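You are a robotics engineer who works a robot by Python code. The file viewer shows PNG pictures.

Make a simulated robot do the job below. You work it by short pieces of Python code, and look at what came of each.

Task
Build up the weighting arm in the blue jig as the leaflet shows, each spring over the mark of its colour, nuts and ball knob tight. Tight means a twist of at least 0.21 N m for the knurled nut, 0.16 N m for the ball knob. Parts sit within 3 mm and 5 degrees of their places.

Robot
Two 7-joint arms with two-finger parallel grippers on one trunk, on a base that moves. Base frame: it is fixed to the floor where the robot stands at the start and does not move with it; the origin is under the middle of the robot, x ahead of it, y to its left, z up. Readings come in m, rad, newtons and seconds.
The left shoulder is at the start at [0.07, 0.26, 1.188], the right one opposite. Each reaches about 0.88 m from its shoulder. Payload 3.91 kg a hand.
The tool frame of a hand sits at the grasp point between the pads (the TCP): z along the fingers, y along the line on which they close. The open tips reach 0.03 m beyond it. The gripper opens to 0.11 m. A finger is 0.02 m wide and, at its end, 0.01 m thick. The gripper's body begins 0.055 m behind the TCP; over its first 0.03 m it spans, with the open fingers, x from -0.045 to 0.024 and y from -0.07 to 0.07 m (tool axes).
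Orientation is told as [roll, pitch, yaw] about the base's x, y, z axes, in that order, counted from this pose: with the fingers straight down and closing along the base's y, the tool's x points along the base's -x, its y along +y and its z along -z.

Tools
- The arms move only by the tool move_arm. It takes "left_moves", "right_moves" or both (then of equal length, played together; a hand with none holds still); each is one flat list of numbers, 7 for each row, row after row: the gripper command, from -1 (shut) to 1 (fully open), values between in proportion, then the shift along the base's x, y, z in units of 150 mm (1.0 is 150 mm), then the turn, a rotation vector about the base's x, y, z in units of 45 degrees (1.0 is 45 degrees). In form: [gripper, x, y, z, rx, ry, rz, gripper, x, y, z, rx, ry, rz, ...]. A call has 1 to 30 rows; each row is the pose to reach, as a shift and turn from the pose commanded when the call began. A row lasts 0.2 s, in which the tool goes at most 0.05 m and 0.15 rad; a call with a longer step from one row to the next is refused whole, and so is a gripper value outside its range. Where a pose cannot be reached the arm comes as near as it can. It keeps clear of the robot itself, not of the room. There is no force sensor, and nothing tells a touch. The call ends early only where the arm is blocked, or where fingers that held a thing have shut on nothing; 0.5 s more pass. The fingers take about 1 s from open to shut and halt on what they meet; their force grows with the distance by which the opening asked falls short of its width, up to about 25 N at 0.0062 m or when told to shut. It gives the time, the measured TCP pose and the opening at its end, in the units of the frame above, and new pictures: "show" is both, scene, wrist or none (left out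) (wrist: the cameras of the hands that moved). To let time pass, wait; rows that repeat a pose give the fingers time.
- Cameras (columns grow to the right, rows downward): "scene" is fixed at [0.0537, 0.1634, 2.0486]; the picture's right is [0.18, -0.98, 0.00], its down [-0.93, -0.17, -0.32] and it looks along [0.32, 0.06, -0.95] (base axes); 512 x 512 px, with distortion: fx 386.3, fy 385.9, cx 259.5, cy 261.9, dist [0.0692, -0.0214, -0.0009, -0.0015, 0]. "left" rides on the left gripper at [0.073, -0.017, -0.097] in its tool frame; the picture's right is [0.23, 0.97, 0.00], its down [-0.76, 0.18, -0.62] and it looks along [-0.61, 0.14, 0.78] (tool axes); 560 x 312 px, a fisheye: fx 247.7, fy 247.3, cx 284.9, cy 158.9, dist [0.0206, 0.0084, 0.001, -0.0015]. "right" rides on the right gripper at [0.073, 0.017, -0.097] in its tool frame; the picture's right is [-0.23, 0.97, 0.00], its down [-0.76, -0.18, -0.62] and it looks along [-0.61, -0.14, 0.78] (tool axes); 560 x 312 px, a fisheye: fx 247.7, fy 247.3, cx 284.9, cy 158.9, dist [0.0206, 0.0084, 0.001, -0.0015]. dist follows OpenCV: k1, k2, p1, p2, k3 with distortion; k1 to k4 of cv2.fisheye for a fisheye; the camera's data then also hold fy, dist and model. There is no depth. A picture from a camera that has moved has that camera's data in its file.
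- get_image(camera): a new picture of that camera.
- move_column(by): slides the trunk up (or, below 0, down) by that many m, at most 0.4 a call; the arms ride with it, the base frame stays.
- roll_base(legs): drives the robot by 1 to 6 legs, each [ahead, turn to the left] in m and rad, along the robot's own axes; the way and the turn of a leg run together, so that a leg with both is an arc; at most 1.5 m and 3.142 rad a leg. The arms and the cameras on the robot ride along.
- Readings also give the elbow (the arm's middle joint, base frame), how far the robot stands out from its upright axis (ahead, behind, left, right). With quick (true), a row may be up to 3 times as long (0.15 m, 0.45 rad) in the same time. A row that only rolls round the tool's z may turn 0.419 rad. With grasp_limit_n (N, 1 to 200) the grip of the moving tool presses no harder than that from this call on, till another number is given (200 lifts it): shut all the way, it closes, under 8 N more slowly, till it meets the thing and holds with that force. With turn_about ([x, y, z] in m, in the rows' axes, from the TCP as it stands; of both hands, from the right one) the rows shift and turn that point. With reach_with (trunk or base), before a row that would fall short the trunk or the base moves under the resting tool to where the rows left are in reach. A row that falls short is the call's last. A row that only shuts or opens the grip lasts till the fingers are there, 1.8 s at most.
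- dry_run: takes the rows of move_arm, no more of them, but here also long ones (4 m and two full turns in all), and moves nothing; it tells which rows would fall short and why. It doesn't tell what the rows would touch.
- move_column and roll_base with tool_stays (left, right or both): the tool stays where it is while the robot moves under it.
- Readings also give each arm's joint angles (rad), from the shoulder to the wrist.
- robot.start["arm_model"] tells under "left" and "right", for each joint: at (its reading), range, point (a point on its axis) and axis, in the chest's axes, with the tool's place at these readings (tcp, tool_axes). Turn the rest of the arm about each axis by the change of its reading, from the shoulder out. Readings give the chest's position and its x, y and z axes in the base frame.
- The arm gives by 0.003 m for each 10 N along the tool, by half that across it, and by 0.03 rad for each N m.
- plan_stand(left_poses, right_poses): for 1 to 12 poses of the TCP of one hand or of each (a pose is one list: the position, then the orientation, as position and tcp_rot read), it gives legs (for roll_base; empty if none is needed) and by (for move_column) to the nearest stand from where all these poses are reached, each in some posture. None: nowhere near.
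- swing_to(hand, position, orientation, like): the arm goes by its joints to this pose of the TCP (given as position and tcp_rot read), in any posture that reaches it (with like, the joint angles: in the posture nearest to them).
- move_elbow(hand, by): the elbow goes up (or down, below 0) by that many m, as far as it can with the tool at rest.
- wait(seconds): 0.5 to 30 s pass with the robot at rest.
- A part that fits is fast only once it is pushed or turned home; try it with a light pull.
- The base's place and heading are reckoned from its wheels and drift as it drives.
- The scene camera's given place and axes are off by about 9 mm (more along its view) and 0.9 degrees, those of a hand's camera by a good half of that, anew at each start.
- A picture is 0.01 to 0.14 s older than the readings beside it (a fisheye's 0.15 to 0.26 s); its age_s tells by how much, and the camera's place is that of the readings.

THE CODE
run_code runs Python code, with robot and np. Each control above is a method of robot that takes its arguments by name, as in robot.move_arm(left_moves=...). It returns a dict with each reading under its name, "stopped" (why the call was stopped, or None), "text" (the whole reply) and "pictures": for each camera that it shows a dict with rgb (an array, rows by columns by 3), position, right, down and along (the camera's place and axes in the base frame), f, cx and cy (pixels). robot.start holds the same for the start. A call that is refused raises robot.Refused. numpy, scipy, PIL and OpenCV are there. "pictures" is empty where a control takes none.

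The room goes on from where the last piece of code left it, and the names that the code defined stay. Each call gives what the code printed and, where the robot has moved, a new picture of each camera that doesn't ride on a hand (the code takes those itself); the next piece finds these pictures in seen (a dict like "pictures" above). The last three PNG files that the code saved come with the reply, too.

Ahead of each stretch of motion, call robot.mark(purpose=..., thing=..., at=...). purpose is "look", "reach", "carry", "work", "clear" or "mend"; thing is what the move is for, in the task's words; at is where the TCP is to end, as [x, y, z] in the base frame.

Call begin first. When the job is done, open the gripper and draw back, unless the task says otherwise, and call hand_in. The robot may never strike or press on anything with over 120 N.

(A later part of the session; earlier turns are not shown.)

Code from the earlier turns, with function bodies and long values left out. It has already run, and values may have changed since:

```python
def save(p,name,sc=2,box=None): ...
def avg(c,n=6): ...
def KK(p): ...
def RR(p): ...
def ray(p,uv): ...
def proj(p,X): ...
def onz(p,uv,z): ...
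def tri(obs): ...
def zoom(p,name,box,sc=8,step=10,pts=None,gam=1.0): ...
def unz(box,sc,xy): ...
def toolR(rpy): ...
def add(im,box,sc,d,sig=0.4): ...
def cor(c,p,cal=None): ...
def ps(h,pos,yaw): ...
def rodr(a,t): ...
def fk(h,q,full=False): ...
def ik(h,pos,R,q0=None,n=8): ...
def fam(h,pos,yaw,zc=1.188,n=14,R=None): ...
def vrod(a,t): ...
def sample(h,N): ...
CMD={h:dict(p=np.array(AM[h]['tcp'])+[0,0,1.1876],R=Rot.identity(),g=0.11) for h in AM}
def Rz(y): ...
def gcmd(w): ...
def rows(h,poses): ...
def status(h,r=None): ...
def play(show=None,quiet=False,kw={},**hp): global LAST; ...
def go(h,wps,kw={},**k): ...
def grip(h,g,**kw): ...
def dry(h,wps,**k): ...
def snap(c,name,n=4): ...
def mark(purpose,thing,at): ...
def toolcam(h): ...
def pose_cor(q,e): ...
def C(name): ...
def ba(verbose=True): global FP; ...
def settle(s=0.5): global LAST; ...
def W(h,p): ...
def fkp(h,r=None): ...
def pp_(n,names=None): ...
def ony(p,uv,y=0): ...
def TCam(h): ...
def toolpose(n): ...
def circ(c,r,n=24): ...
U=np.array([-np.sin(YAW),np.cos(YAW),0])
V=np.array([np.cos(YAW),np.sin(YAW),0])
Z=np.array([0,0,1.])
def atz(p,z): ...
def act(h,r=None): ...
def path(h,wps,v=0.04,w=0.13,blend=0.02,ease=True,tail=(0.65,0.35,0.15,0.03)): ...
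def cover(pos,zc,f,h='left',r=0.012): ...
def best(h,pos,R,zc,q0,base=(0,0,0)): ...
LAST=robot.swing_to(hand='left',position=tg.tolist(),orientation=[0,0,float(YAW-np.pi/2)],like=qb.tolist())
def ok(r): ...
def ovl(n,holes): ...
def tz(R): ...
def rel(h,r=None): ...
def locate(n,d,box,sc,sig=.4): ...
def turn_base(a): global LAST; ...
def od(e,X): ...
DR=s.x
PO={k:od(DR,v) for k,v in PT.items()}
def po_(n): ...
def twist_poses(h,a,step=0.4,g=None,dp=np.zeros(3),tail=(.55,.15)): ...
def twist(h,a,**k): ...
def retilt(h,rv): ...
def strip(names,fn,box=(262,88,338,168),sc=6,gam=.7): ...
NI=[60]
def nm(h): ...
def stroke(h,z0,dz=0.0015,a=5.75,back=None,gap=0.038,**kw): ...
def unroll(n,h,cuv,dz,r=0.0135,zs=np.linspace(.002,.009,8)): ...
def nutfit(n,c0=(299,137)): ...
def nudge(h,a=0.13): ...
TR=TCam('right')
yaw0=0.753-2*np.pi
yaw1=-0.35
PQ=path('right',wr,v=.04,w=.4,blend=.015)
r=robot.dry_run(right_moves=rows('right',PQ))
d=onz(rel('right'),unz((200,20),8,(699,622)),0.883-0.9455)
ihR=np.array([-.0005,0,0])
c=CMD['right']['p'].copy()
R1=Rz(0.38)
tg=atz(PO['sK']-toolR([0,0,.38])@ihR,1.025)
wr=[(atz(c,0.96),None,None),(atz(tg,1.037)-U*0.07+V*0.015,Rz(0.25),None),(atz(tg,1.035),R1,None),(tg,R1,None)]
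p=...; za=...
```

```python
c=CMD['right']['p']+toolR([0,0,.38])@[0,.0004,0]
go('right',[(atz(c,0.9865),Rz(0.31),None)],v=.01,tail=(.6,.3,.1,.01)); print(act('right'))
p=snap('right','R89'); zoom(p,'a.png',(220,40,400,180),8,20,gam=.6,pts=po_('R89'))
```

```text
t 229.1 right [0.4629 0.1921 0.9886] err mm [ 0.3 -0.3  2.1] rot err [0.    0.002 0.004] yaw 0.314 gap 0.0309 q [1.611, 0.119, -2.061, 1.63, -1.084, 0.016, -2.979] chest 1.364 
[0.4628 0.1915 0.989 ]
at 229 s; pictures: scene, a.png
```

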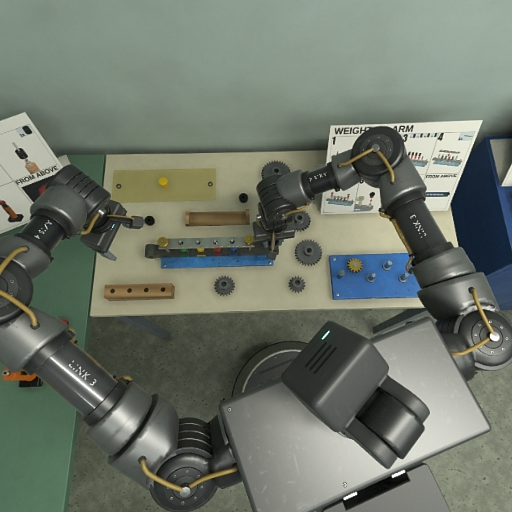

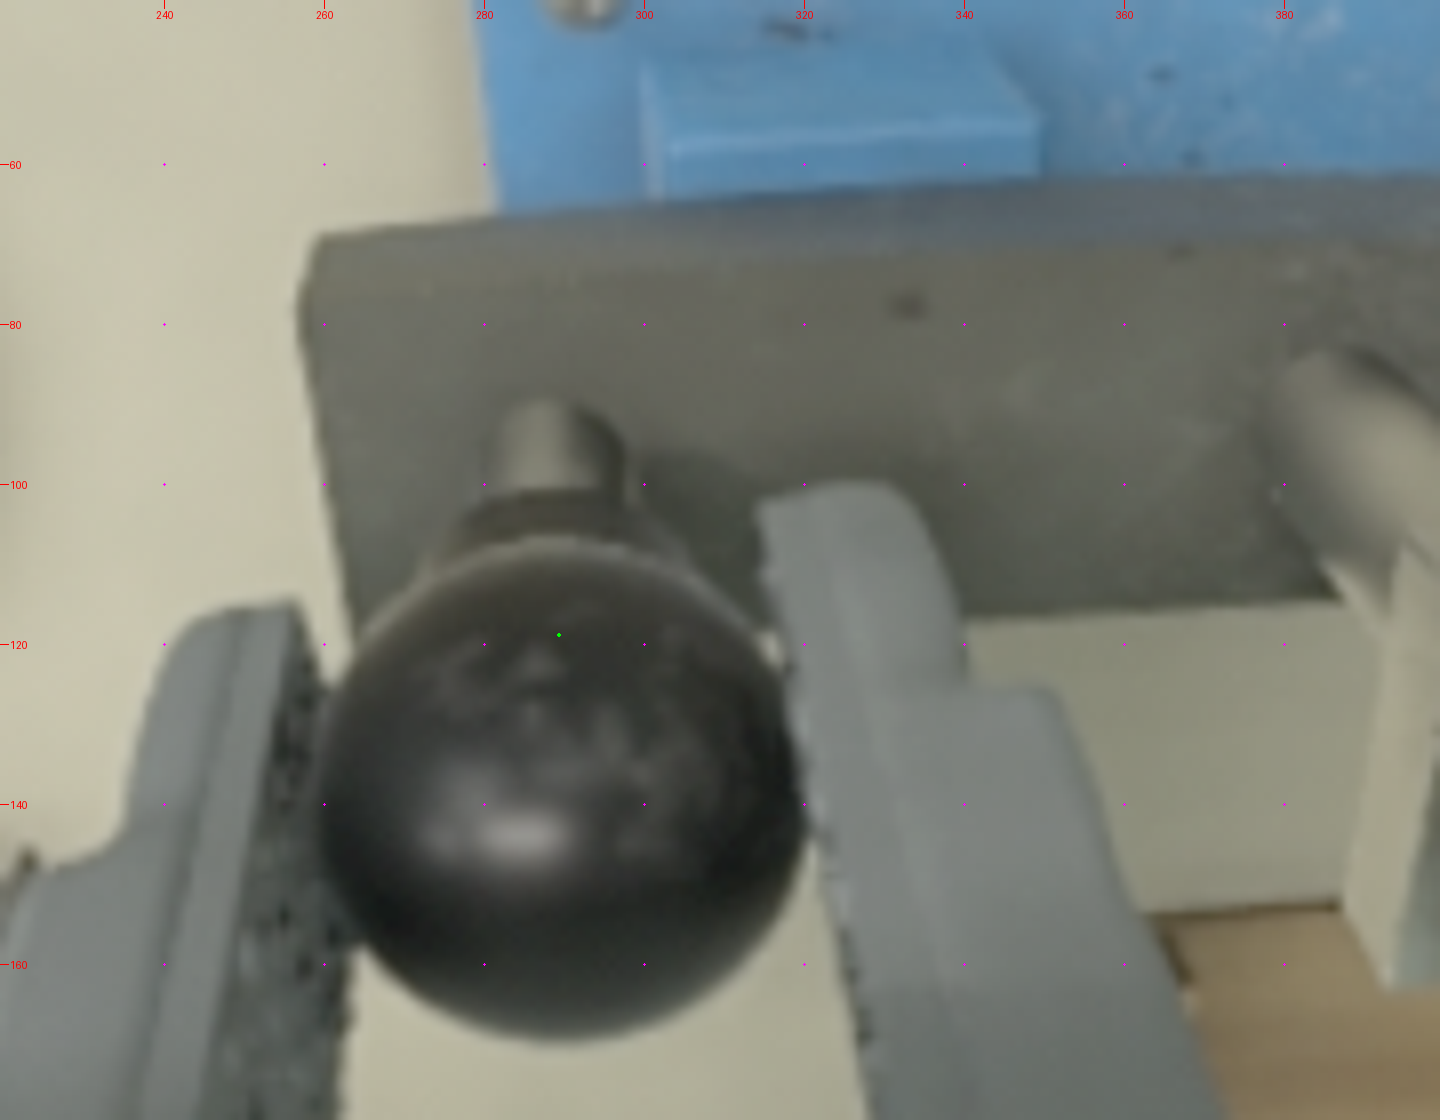

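```python
c=CMD['right']['p']
mark('work','ball knob',atz(c,0.984))
twist('right',-5.7,dp=np.array([.0004,-.0002,-.0003]),step=.41); print(act('right')); snap('right','R90'); NI[0]=90
BB=(248,84,330,176); strip(['R89','R90'],'a.png',box=BB,sc=8,gam=.55)
```

```text
t 232.6 right [0.4626 0.1919 0.9884] err mm [-0.4 -0.3  2.2] rot err [-0.001 -0.001  0.002] yaw 0.895 gap 0.0309 q [1.485, 0.164, -1.843, 1.593, -1.29, -0.089, 2.648] chest 1.3623 
[0.4619 0.1912 0.9878]
at 233 s; pictures: scene, a.png
```

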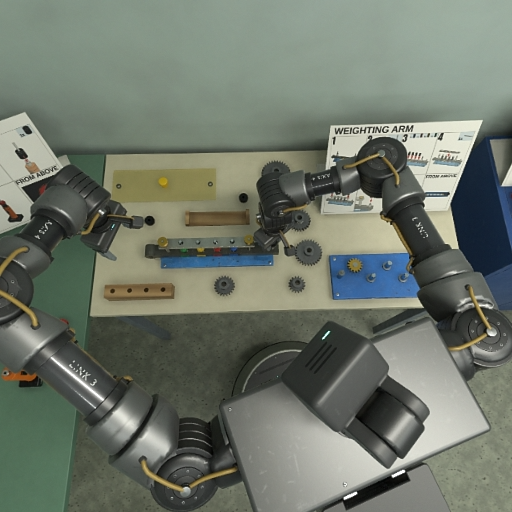

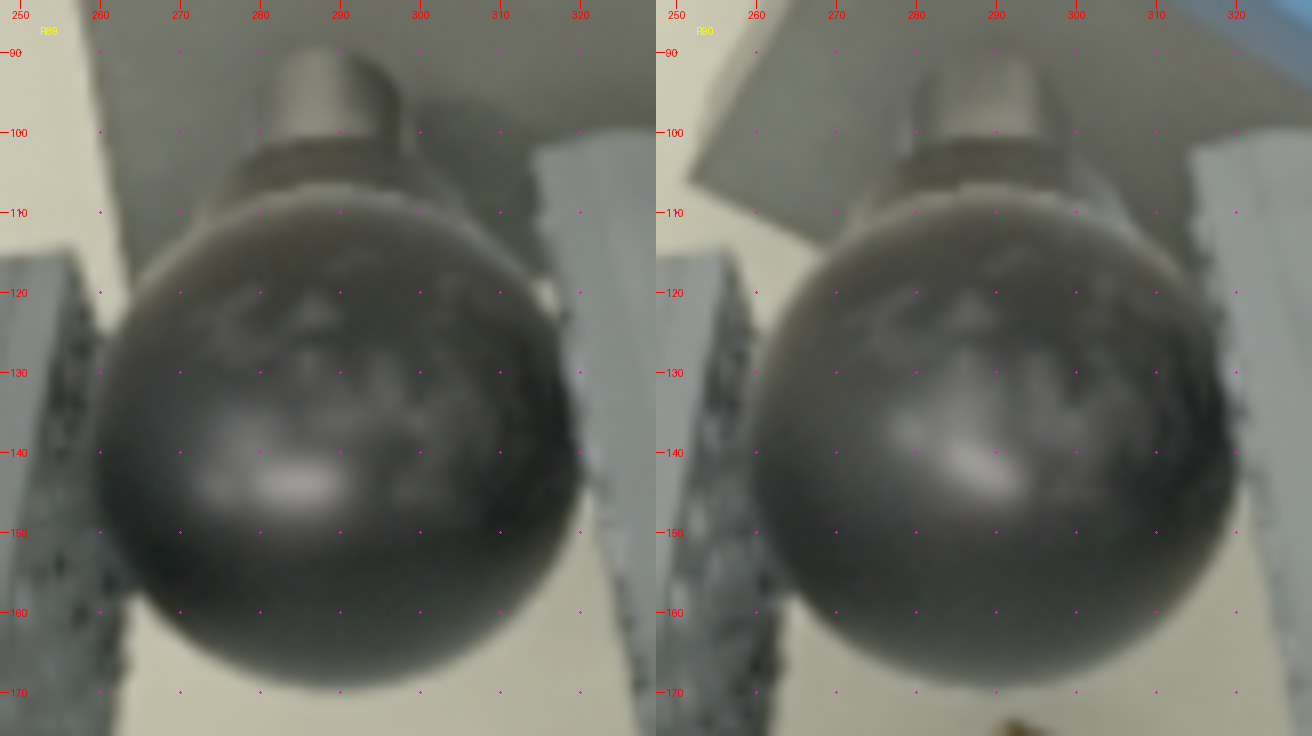

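```python
N1=stroke('right',0.987,dz=.0013,a=5.7,gap=.043)
N2=stroke('right',0.986,dz=.0013,a=5.7,gap=.043)
strip(N1,'a.png',box=BB,sc=8,gam=.55); strip(N2,'b.png',box=BB,sc=8,gam=.55)
```

```text
t 233.4 right [0.4643 0.1911 0.9855] err mm [ 1.3 -1.1 -0.7] rot err [-0.002  0.    -0.   ] yaw 0.893 gap 0.0433 q [1.484, 0.164, -1.843, 1.59, -1.288, -0.093, 2.646] chest 1.3623 
t 237.3 right [0.4638 0.1927 0.9858] err mm [ 0.8  0.5 -1.2] rot err [0.004 0.002 0.002] yaw 0.312 gap 0.0312 q [1.724, 0.037, -2.302, 1.658, -0.833, 0.094, -2.88] chest 1.3682 
t 241.0 right [0.463  0.1933 0.9854] err mm [ 0.   1.1 -0.3] rot err [ 0.005  0.001 -0.002] yaw 0.891 gap 0.0312 q [1.485, 0.168, -1.852, 1.592, -1.274, -0.089, 2.649] chest 1.3631 
z 0.9862 -> [0.4636 0.1927 0.9853]
t 241.5 right [0.4648 0.1907 0.9848] err mm [ 1.8 -1.5 -0.9] rot err [0.002 0.002 0.001] yaw 0.894 gap 0.0432 q [1.485, 0.168, -1.852, 1.593, -1.274, -0.089, 2.646] chest 1.3617 
t 245.6 right [0.4626 0.1922 0.9849] err mm [-0.4 -0.  -1.1] rot err [ 0.002 -0.005  0.003] yaw 0.313 gap 0.0313 q [1.73, 0.024, -2.316, 1.653, -0.824, 0.101, -2.875] chest 1.3685 
t 249.3 right [0.464  0.1934 0.9825] err mm [ 1.   1.2 -2.2] rot err [ 0.005  0.002 -0.001] yaw 0.892 gap 0.0312 q [1.48, 0.164, -1.868, 1.588, -1.257, -0.099, 2.644] chest 1.3694 
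z 0.9858 -> [0.4635 0.1931 0.9839]
at 249 s; pictures: scene, a.png, b.png
```

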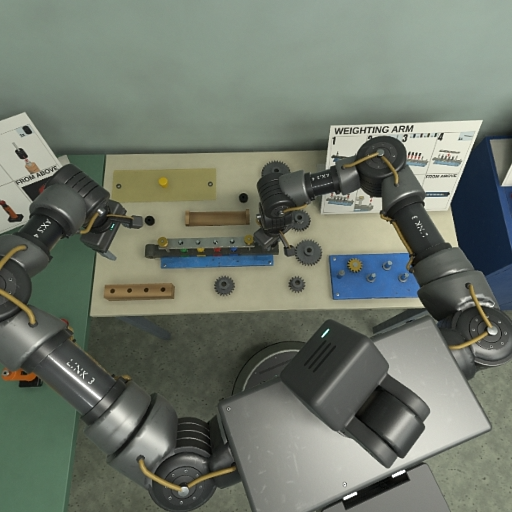

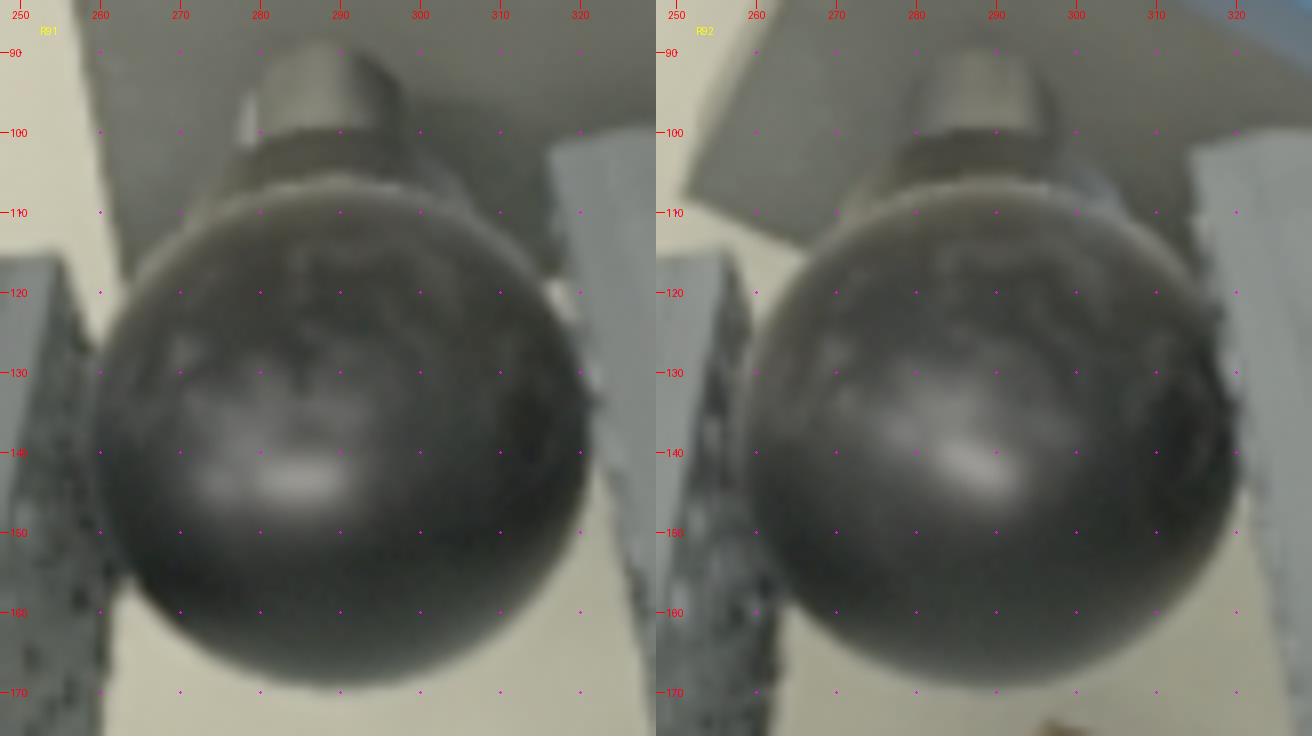

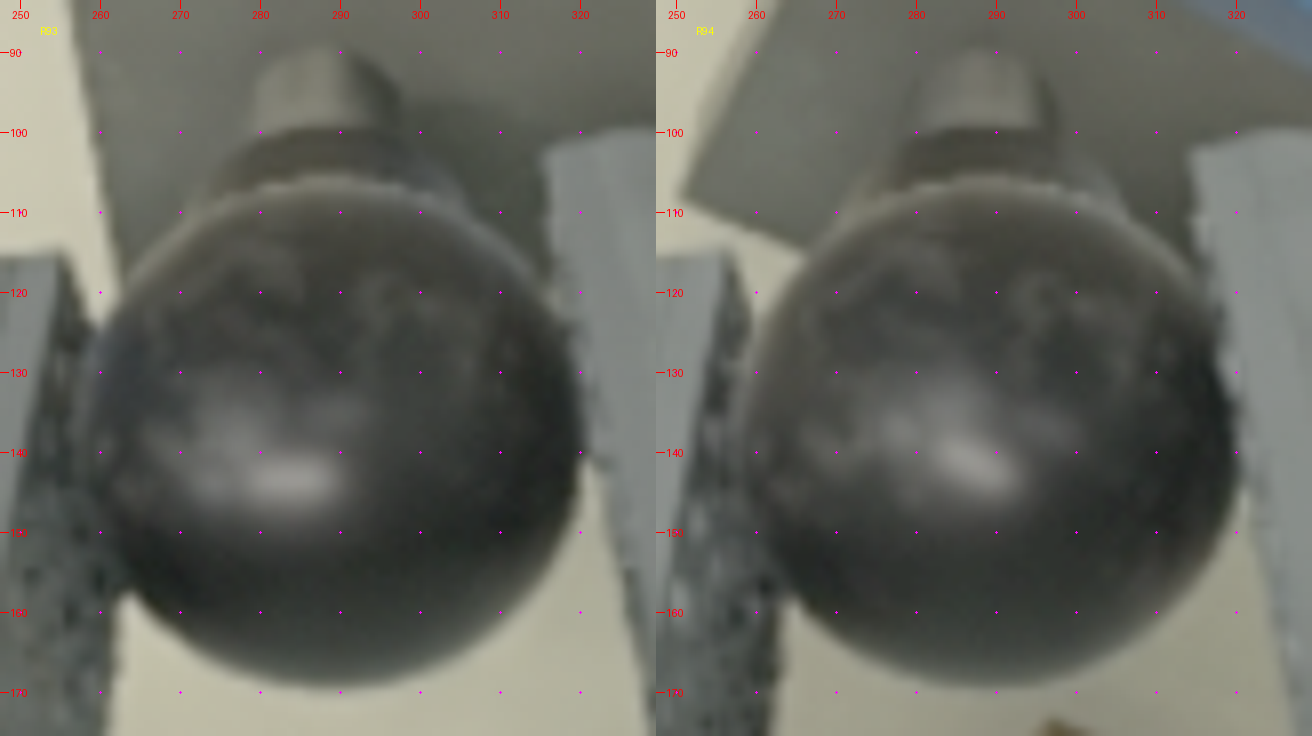

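```python
import inspect
status() if callable(status) and status.__code__.co_argcount==0 else None
print(CMD['right'])
print(BB)
```

```text
{'p': array([0.463 , 0.1922, 0.9847]), 'R': Rotation.from_matrix(array([[ 0.6269, -0.7791, -0.    ],
                            [ 0.7791,  0.6269,  0.    ],
                            [ 0.    , -0.    ,  1.    ]])), 'g': 0.0}
(248, 84, 330, 176)
at 249 s; pictures: none, as the robot has not moved
```

```python
mark('work','ball knob',[0.463,0.192,0.984])
N=stroke('right',0.9848,dz=.001,a=5.7,gap=.043)
strip(N,'a.png',box=BB,sc=8,gam=.55)
```

```text
t 250.2 right [0.4632 0.1919 0.9836] err mm [ 0.2 -0.3 -1.1] rot err [ 0.005 -0.002  0.005] yaw 0.898 gap 0.043 q [1.48, 0.168, -1.869, 1.592, -1.255, -0.101, 2.641] chest 1.3694 
t 254.3 right [0.4632 0.193  0.9841] err mm [ 0.2  0.8 -0.7] rot err [ 0.006 -0.     0.005] yaw 0.315 gap 0.031 q [1.737, 0.026, -2.325, 1.669, -0.808, 0.093, -2.866] chest 1.366 
t 257.8 right [0.4625 0.1917 0.9828] err mm [-0.5 -0.5 -1. ] rot err [0.002 0.004 0.004] yaw 0.897 gap 0.031 q [1.485, 0.162, -1.873, 1.588, -1.255, -0.087, 2.644] chest 1.3661 
z 0.9843 -> [0.4629 0.1917 0.9828]
at 258 s; pictures: scene, a.png
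```

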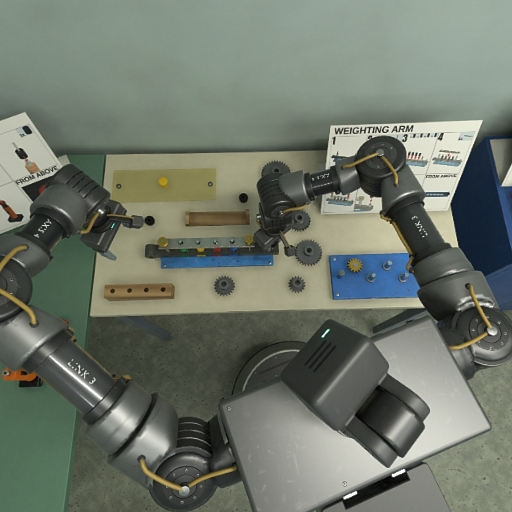

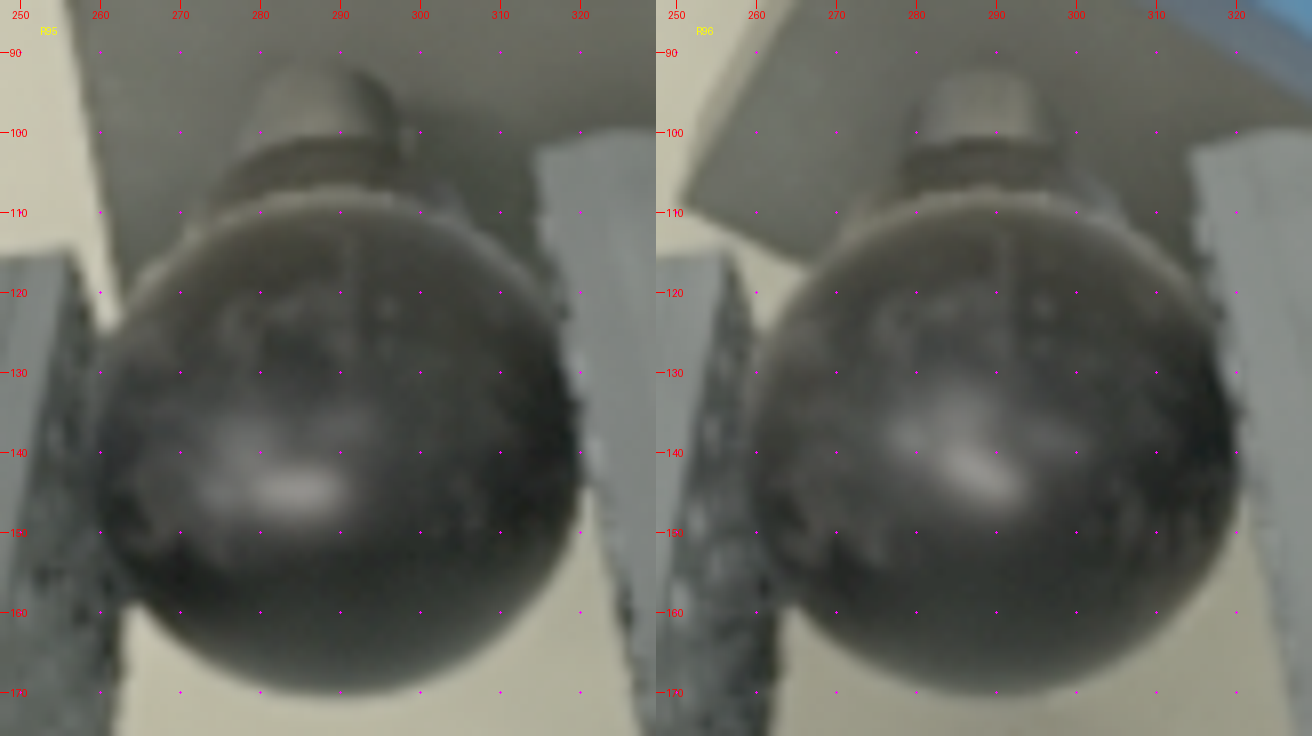

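```python
N4=N
mark('work','ball knob',[0.463,0.192,0.983])
N=stroke('right',0.9836,dz=.0006,a=5.7,gap=.043)
strip(N,'a.png',box=BB,sc=8,gam=.55)
```

```text
t 258.4 right [0.4639 0.1926 0.9841] err mm [0.9 0.4 0.3] rot err [0.002 0.004 0.004] yaw 0.897 gap 0.0431 q [1.487, 0.162, -1.873, 1.587, -1.255, -0.084, 2.644] chest 1.3648 
t 263.0 right [0.4646 0.1934 0.9837] err mm [1.6 1.2 0.1] rot err [ 0.001 -0.004  0.005] yaw 0.315 gap 0.0311 q [1.742, 0.016, -2.34, 1.662, -0.794, 0.103, -2.861] chest 1.3668 
t 266.6 right [0.4641 0.1915 0.9841] err mm [ 1.1 -0.7  1.1] rot err [-0.     0.001  0.009] yaw 0.902 gap 0.0312 q [1.464, 0.168, -1.841, 1.581, -1.283, -0.105, 2.625] chest 1.367 
z 0.9841 -> [0.4636 0.1913 0.9834]
at 267 s; pictures: scene, a.png
```

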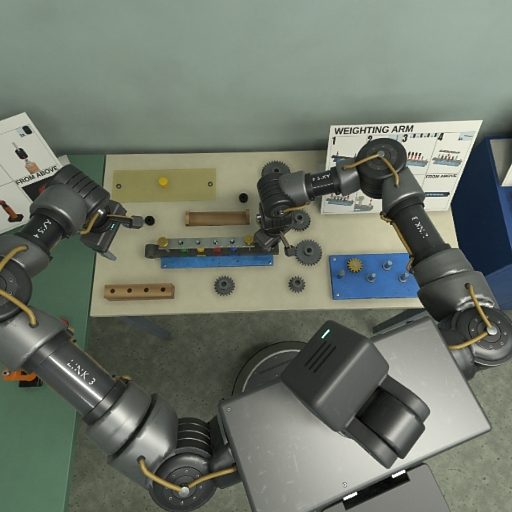

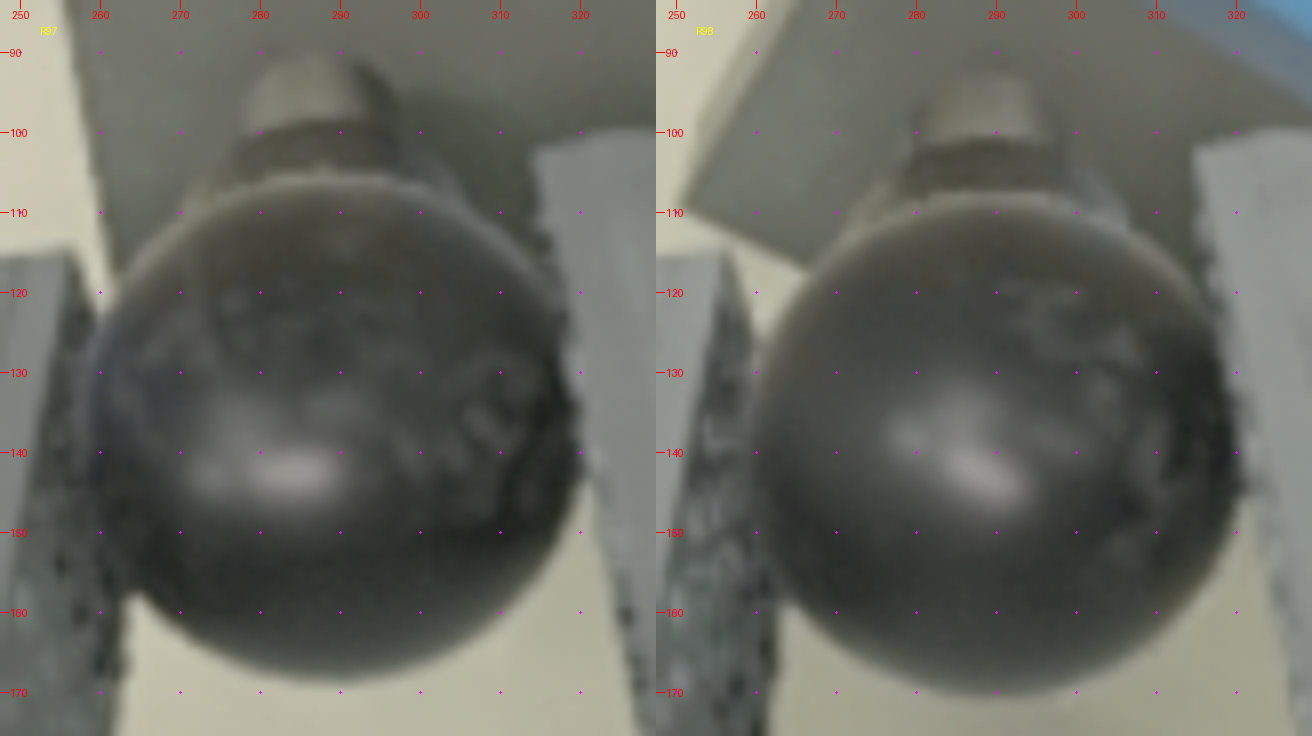

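```python
n=nudge('right',0.2)
strip([N[1],n],'a.png',box=BB,sc=8,gam=.55)
```

```text
t 267.4 right [0.4628 0.1921 0.9825] err mm [-0.2 -0.1 -0.5] rot err [0.    0.003 0.014] yaw 0.707 gap 0.0312 q [1.475, 0.162, -1.862, 1.578, -1.262, -0.094, 2.826] chest 1.3684
at 267 s; pictures: scene, a.png
```

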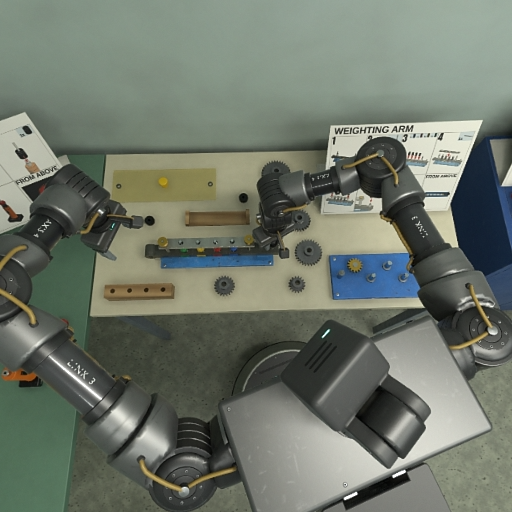

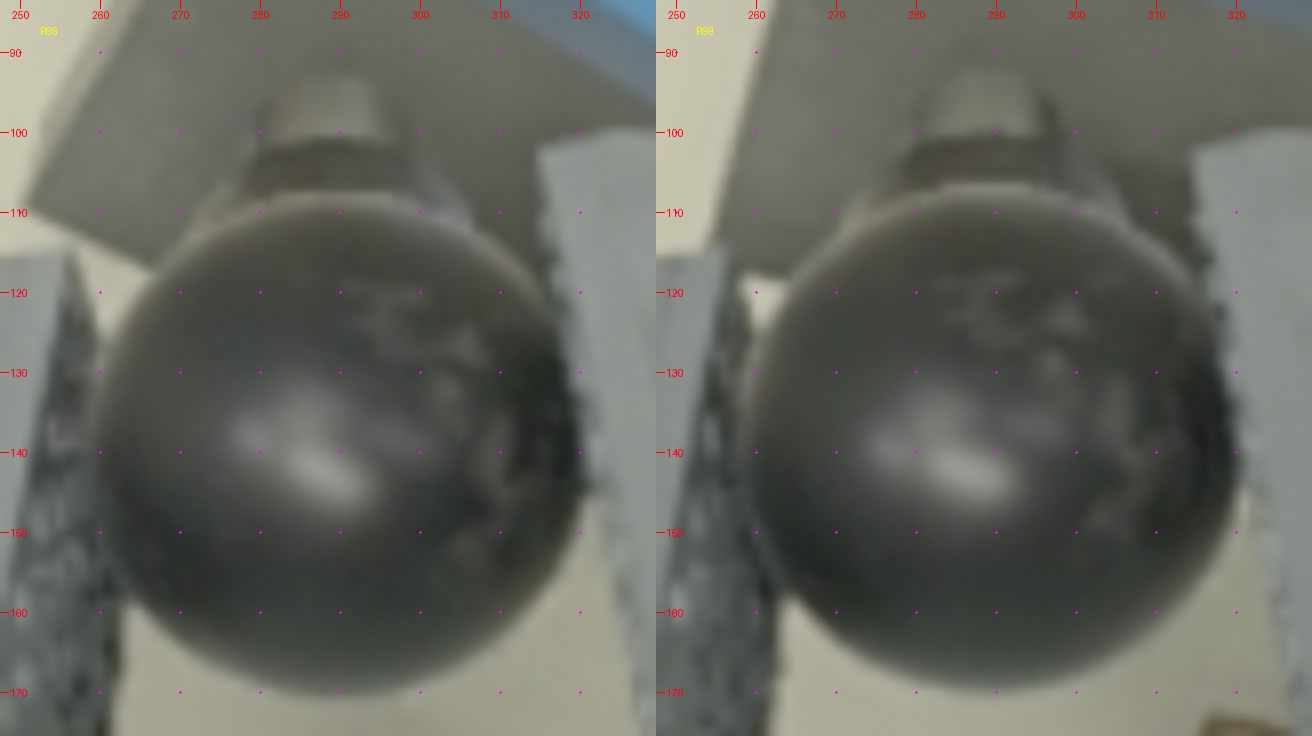

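```python
c=CMD['right']['p'].copy()
print(U,V)
```

```text
[-0.1983  0.9801  0.    ] [0.9801 0.1983 0.    ]
at 267 s; pictures: none, as the robot has not moved
```

```python
R0=CMD['right']['R']
end=atz(c,1.17)-U*0.10-V*0.05
wps=[(atz(c,1.06),None,None),(end,Rz(0.5)*R0,0.08)]
r=dry('right',[(atz(c,1.06),None,0.05),wps[1]])
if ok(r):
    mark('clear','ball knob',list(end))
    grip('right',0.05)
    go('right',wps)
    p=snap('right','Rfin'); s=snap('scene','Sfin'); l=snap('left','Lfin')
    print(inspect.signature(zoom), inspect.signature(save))
```

```text
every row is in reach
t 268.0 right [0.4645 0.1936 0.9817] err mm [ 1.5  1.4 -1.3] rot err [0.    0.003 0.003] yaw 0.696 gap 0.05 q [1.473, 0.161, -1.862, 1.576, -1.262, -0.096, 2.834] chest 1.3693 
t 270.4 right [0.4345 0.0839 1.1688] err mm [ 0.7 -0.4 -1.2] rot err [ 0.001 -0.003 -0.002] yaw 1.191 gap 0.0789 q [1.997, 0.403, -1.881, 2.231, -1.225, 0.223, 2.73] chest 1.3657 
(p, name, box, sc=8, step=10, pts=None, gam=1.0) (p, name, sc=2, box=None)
at 270 s; pictures: scene
```

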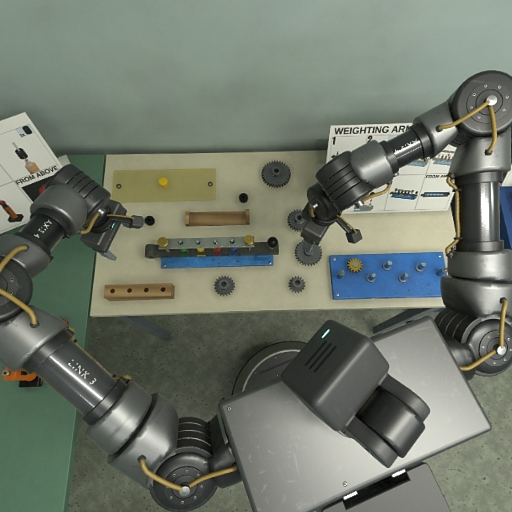

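```python
from PIL import Image
zoom(s,'a.png',(135,215,295,285),sc=8,step=20)
a=robot.start['pictures']['scene']['rgb']; b=s['rgb']
Image.fromarray(np.vstack([a[110:330,60:500],b[110:330,60:500]]).astype('uint8')).resize((1320,1320),Image.LANCZOS).save('b.png')
Image.fromarray(np.vstack([p['rgb'],l['rgb']]).astype('uint8')).resize((1120,1248),Image.LANCZOS).save('c.png')
```

```text
at 270 s; pictures: a.png, b.png, c.png
```

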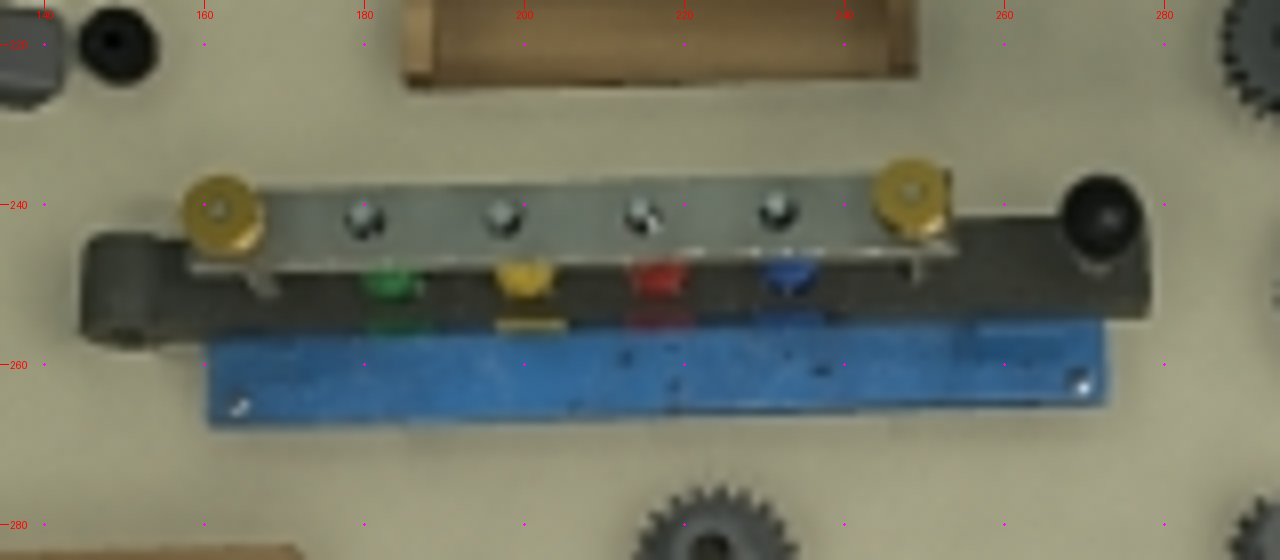

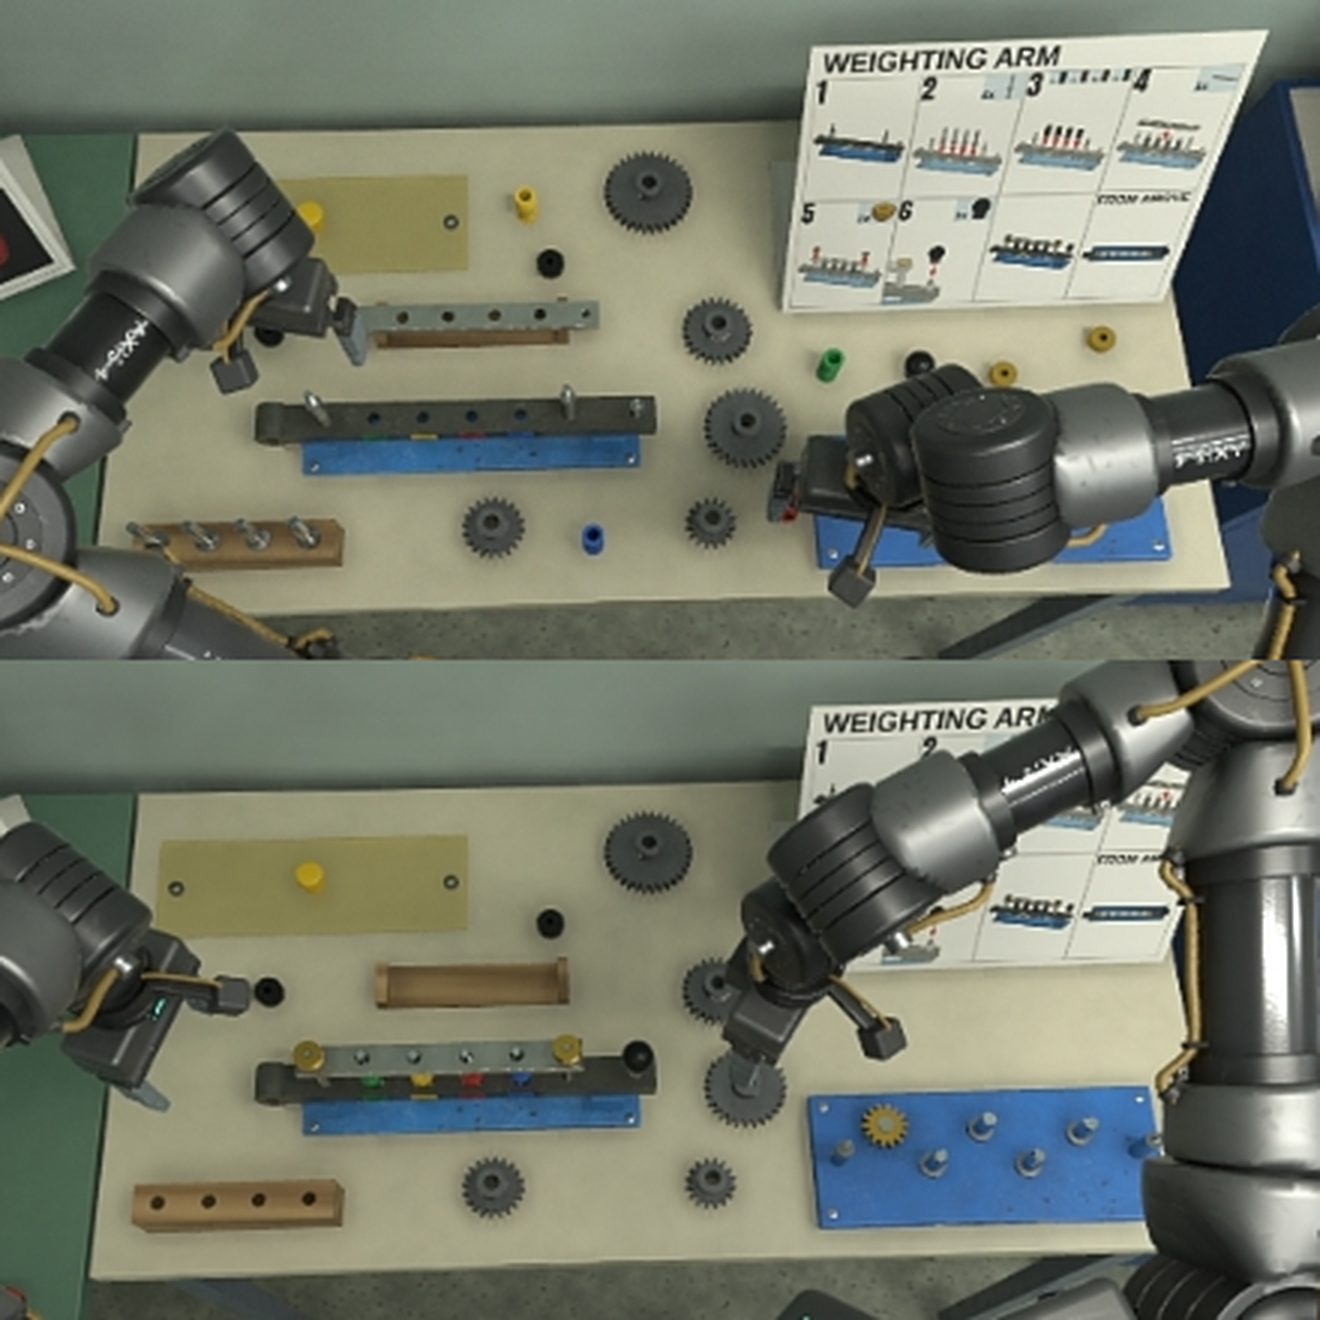

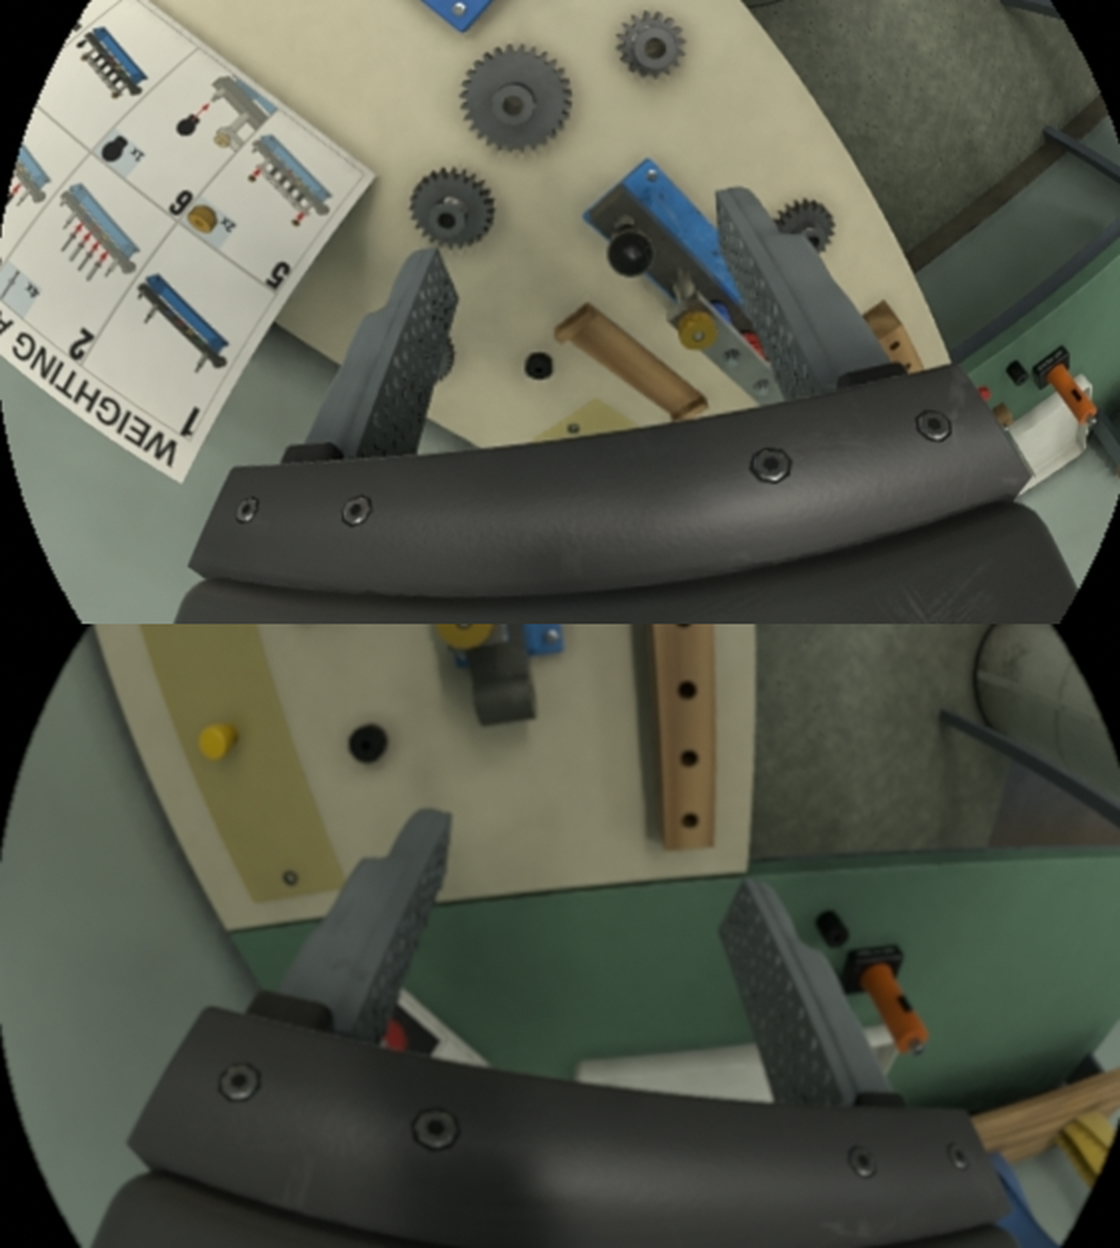

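Request:
hand_in()

```text
Handed in.
```

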